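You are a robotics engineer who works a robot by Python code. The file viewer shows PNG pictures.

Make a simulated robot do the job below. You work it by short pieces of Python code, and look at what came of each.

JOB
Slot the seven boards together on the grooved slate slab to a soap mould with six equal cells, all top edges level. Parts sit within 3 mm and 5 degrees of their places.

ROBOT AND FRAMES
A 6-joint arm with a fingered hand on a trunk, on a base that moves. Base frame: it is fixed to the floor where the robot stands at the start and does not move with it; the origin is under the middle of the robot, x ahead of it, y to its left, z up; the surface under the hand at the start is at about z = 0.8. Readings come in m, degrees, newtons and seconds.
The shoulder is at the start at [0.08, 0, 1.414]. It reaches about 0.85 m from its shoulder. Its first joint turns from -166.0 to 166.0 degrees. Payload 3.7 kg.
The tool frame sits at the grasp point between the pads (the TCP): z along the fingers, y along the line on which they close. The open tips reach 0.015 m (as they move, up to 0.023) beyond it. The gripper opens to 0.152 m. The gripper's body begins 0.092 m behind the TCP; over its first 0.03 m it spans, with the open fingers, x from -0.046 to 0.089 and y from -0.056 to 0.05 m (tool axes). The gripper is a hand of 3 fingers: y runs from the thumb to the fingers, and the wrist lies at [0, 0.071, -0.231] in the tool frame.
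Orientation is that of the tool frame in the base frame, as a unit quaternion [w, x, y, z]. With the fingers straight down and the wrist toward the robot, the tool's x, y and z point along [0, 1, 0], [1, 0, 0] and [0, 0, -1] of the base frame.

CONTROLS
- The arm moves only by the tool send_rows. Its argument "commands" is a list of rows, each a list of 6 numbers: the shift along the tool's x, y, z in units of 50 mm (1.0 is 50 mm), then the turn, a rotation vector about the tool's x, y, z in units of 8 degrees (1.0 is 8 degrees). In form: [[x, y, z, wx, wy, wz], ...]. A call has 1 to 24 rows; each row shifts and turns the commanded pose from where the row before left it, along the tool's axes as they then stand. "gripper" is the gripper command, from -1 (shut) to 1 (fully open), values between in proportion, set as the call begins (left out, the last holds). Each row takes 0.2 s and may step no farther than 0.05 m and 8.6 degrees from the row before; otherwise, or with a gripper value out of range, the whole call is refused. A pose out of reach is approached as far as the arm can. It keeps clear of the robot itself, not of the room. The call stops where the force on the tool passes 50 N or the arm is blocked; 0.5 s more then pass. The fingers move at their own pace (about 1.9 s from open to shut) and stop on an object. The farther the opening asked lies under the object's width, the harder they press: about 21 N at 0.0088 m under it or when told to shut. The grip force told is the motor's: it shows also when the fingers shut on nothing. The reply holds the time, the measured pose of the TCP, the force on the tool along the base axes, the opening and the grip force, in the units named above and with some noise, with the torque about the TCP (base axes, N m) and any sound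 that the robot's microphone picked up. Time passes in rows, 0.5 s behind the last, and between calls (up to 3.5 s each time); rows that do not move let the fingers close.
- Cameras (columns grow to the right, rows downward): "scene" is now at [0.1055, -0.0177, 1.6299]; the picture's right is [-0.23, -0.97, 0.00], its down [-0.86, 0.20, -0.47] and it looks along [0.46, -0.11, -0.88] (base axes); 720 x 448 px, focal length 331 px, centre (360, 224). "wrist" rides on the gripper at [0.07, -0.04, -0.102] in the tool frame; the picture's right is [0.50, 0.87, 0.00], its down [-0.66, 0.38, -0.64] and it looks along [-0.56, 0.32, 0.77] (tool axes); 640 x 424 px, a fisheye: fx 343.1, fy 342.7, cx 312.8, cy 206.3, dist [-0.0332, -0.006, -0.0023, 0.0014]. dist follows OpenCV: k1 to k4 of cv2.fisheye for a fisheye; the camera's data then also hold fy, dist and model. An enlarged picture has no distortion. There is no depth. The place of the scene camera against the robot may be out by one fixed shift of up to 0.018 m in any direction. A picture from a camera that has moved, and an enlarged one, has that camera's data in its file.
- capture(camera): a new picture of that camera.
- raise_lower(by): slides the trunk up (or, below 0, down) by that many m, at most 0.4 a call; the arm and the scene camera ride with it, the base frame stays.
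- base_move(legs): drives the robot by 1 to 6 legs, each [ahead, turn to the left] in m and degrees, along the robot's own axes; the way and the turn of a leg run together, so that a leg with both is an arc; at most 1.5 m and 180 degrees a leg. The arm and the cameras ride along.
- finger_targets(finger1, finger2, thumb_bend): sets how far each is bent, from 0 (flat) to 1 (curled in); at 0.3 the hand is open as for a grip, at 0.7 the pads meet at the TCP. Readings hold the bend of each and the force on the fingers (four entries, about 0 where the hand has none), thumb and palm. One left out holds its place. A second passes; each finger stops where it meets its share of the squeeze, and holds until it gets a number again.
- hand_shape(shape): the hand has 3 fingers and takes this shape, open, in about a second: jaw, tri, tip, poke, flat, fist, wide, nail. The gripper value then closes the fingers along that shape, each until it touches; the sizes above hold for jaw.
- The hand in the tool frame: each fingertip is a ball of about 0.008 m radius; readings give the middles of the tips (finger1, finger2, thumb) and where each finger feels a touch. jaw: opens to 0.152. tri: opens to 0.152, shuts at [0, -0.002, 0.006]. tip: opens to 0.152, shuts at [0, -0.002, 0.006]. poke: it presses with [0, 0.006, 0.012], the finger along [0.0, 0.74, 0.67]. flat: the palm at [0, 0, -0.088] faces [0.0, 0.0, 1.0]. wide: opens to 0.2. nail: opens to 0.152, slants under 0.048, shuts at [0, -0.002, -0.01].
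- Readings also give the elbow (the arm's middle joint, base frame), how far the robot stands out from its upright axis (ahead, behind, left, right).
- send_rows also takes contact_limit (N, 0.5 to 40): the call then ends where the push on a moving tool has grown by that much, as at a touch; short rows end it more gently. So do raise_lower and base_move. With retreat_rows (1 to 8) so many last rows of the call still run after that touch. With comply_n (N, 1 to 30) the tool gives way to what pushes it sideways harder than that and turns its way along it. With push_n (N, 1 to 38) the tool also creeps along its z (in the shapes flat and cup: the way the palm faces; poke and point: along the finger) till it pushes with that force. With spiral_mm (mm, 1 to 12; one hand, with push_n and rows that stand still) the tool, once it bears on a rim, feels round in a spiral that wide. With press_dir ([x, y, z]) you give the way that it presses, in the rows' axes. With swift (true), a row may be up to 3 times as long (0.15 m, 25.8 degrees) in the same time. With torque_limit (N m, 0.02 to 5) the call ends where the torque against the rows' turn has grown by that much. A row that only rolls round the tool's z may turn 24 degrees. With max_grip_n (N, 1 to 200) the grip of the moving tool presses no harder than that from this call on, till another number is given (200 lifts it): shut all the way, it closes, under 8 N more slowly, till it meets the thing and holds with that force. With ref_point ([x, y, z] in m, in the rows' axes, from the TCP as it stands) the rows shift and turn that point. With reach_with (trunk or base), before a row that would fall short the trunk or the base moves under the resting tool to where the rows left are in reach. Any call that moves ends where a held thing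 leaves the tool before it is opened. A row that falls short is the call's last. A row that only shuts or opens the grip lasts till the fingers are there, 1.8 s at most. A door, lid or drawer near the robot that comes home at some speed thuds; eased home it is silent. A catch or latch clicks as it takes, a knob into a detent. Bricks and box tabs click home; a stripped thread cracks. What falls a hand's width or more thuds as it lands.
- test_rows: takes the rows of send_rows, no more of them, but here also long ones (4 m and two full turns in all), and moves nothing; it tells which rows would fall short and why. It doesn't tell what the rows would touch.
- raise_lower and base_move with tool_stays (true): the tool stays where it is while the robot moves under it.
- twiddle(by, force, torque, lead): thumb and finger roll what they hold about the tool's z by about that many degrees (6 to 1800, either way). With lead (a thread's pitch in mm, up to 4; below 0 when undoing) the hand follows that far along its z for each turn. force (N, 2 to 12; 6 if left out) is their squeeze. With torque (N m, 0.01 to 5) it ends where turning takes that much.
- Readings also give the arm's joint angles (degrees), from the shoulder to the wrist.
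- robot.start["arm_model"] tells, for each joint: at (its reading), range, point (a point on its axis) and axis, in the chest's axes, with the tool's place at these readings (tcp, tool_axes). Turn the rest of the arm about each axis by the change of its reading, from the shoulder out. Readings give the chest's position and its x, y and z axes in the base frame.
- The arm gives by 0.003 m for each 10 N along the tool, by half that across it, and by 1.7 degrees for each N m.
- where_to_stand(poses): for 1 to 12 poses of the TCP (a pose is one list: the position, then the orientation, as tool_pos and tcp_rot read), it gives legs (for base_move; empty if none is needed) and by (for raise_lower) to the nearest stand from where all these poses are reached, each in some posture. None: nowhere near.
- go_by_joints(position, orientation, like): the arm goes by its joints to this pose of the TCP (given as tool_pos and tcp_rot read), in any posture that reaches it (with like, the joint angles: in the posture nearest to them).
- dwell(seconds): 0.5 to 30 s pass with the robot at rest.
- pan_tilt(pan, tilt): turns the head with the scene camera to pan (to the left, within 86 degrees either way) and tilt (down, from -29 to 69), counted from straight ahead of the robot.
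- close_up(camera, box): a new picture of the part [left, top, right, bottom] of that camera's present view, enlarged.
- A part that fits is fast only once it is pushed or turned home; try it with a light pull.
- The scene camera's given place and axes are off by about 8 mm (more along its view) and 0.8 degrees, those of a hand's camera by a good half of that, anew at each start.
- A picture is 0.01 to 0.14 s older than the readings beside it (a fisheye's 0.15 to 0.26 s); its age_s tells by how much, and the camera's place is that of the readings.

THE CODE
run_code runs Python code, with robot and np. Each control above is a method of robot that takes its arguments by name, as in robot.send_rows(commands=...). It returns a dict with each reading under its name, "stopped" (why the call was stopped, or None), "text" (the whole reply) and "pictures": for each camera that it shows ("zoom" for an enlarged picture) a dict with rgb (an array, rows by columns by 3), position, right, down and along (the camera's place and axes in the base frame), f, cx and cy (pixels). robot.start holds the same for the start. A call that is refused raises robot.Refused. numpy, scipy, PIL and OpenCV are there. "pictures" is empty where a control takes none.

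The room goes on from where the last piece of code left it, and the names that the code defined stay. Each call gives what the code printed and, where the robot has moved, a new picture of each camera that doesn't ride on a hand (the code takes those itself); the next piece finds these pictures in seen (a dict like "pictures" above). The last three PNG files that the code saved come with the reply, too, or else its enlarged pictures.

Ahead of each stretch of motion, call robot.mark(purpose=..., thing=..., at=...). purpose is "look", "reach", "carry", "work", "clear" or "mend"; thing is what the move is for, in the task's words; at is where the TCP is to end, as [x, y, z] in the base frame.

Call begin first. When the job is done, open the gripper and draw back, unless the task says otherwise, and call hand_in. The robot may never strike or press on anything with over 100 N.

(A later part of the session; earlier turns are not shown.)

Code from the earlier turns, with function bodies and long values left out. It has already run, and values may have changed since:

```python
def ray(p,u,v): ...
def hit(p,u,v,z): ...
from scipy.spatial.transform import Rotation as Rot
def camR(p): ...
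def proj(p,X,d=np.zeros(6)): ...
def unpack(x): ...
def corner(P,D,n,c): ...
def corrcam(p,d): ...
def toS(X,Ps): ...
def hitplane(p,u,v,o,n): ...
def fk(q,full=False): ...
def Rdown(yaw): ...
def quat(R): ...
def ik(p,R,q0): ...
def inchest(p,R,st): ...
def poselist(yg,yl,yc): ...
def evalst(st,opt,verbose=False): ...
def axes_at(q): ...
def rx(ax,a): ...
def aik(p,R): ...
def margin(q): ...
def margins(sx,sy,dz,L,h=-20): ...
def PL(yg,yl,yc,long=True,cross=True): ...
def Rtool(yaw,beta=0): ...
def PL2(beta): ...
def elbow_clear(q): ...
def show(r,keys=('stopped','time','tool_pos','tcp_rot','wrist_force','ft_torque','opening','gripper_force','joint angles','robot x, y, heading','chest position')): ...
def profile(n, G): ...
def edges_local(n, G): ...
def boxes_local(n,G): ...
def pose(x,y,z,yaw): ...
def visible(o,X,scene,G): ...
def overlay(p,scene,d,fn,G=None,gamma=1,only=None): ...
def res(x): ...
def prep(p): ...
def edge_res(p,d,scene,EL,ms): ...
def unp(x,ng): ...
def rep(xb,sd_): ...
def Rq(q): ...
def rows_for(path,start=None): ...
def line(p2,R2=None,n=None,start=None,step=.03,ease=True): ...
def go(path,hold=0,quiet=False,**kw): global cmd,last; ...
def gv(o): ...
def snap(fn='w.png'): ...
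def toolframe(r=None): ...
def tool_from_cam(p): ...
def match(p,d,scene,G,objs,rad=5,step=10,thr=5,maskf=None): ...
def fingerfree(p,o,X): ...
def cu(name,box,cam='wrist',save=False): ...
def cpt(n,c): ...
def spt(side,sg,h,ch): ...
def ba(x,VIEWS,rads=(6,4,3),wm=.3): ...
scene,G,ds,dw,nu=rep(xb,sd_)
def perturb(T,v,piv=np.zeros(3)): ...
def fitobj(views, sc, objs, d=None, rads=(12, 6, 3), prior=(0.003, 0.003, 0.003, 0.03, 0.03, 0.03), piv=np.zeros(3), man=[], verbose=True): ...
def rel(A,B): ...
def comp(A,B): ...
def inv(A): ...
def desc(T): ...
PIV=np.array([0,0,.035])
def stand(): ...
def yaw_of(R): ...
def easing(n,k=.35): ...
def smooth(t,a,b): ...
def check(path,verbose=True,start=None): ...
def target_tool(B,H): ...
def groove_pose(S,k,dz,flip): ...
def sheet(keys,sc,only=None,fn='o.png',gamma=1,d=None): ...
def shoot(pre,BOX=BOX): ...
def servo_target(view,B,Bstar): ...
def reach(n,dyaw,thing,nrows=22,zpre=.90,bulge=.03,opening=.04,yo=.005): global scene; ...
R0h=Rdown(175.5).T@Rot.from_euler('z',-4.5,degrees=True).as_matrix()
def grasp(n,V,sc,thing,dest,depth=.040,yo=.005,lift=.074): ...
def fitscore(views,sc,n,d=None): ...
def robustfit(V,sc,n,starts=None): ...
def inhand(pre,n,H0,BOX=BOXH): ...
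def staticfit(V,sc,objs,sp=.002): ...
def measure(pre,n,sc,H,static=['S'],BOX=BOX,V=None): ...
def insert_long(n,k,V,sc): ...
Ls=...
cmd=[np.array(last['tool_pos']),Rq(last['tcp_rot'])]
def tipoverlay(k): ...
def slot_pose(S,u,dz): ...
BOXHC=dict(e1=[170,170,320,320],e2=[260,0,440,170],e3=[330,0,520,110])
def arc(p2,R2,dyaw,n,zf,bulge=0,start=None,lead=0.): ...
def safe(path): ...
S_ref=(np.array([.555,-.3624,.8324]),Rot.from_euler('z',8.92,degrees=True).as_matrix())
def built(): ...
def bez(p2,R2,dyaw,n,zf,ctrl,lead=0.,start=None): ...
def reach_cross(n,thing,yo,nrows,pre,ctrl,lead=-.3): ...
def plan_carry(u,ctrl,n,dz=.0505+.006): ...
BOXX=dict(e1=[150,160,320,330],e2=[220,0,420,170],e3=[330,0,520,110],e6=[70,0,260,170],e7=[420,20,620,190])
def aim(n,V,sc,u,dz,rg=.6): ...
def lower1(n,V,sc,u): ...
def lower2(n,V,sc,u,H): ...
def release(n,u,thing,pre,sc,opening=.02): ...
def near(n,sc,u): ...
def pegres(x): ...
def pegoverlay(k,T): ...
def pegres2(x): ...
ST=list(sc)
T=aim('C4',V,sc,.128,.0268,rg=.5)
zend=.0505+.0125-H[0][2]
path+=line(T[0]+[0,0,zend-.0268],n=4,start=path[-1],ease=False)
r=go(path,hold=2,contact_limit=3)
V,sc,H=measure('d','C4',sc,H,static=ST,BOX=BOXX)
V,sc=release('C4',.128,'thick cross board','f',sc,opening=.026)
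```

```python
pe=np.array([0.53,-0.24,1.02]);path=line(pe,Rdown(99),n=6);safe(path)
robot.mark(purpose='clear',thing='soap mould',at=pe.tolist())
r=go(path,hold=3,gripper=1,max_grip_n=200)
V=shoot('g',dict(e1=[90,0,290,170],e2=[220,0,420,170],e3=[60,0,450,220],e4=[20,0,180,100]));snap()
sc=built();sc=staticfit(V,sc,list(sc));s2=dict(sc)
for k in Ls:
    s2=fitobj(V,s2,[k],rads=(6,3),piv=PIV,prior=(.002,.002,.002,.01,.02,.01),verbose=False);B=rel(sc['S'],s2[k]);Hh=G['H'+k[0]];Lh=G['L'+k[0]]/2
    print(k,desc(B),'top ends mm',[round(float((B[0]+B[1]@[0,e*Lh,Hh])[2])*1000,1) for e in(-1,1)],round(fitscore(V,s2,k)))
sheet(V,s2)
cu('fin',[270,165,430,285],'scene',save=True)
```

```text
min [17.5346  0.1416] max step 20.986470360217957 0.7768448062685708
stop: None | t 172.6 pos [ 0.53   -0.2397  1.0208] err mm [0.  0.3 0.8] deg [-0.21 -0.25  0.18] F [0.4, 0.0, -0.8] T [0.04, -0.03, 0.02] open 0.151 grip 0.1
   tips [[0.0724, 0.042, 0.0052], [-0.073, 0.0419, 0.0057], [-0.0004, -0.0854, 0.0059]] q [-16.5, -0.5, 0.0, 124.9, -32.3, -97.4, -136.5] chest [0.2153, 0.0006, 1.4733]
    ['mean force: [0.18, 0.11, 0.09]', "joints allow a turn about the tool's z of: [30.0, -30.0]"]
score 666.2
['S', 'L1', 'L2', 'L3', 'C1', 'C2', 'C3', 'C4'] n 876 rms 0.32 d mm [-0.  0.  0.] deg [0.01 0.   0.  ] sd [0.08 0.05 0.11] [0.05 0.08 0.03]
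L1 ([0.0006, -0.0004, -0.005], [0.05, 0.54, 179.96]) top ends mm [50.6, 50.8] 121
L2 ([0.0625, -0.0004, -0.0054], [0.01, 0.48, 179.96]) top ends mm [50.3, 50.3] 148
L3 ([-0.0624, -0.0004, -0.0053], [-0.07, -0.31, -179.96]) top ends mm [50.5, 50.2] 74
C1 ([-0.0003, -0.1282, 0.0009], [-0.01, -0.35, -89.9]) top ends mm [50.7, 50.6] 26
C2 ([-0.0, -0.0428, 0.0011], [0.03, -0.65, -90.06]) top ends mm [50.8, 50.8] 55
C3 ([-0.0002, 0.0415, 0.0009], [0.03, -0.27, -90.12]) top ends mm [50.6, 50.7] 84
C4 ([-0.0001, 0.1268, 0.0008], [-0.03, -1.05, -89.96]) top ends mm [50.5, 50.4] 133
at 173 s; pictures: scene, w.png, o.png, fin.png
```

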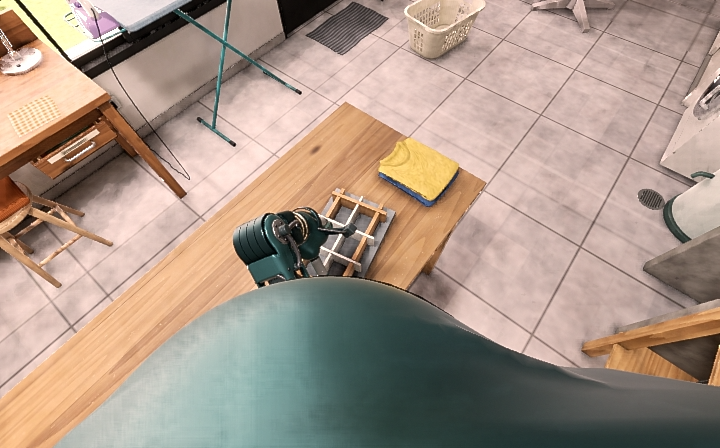

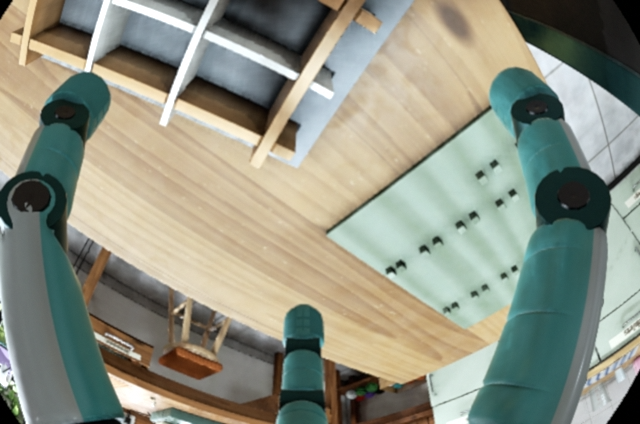

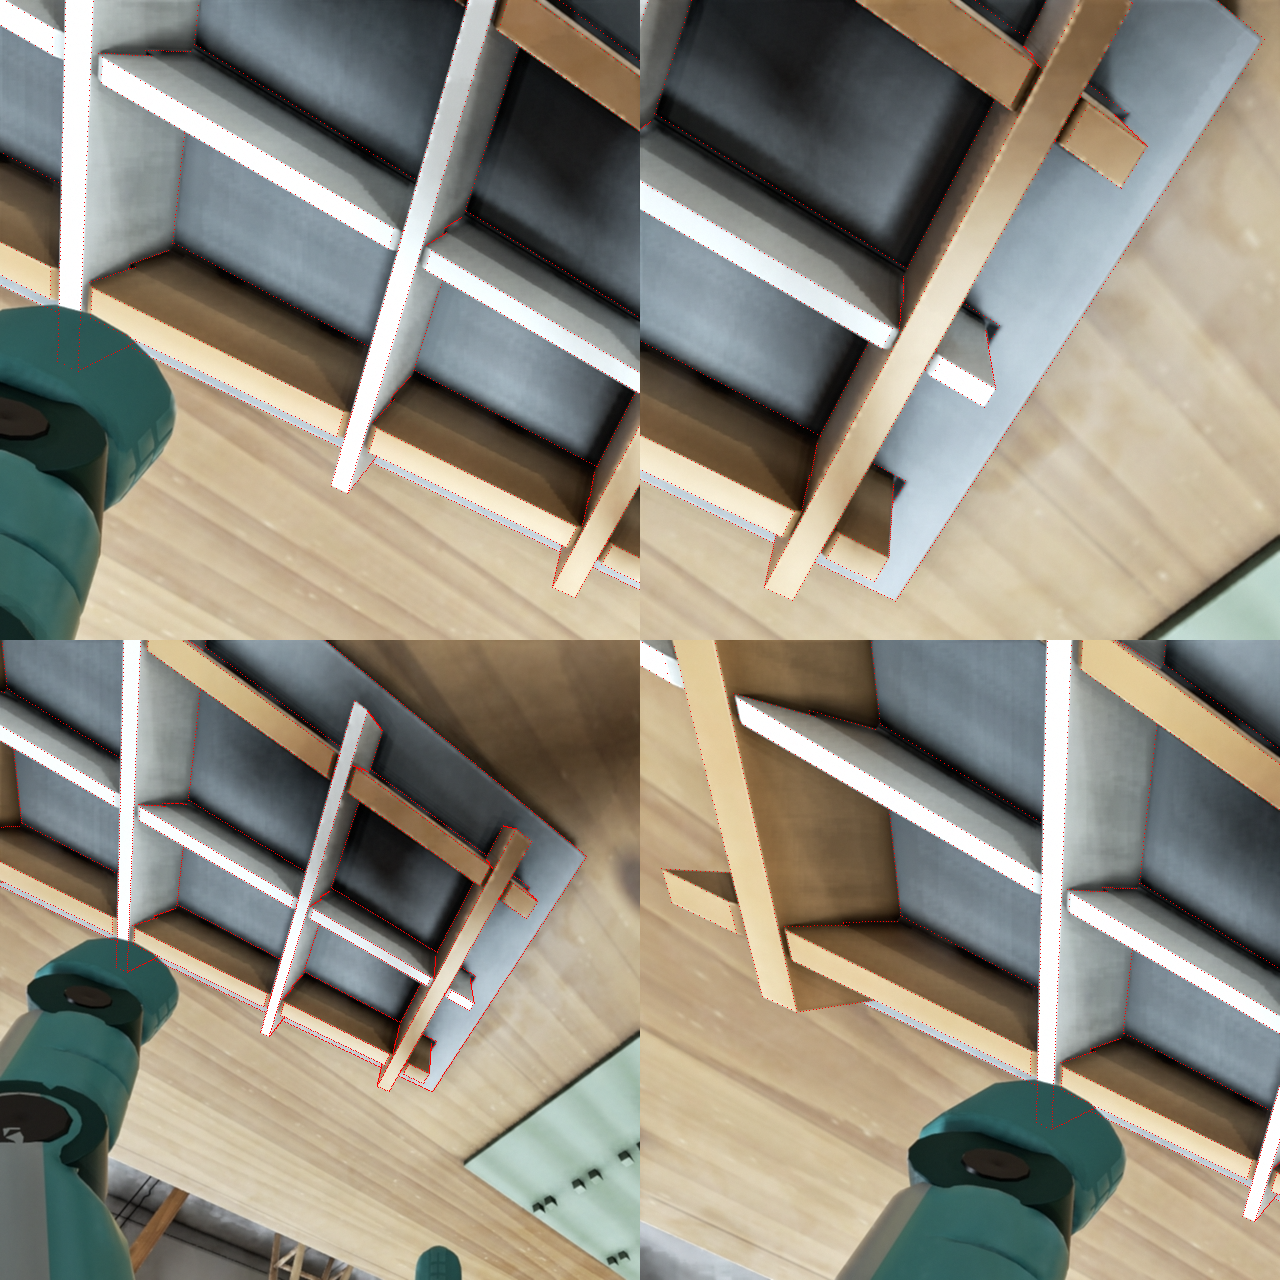

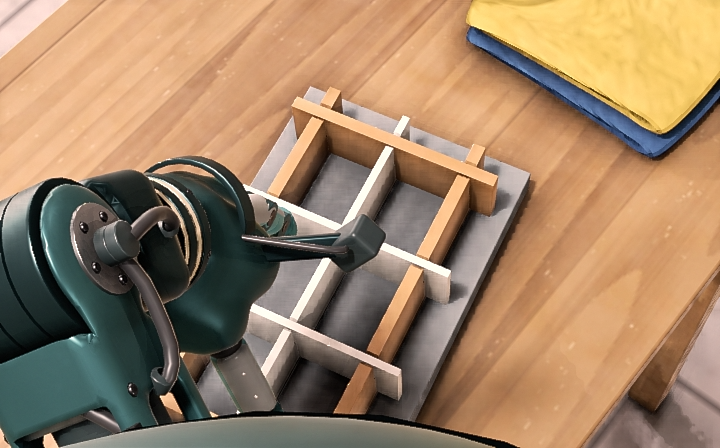

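Request:
hand_in()

```text
Handed in.
```

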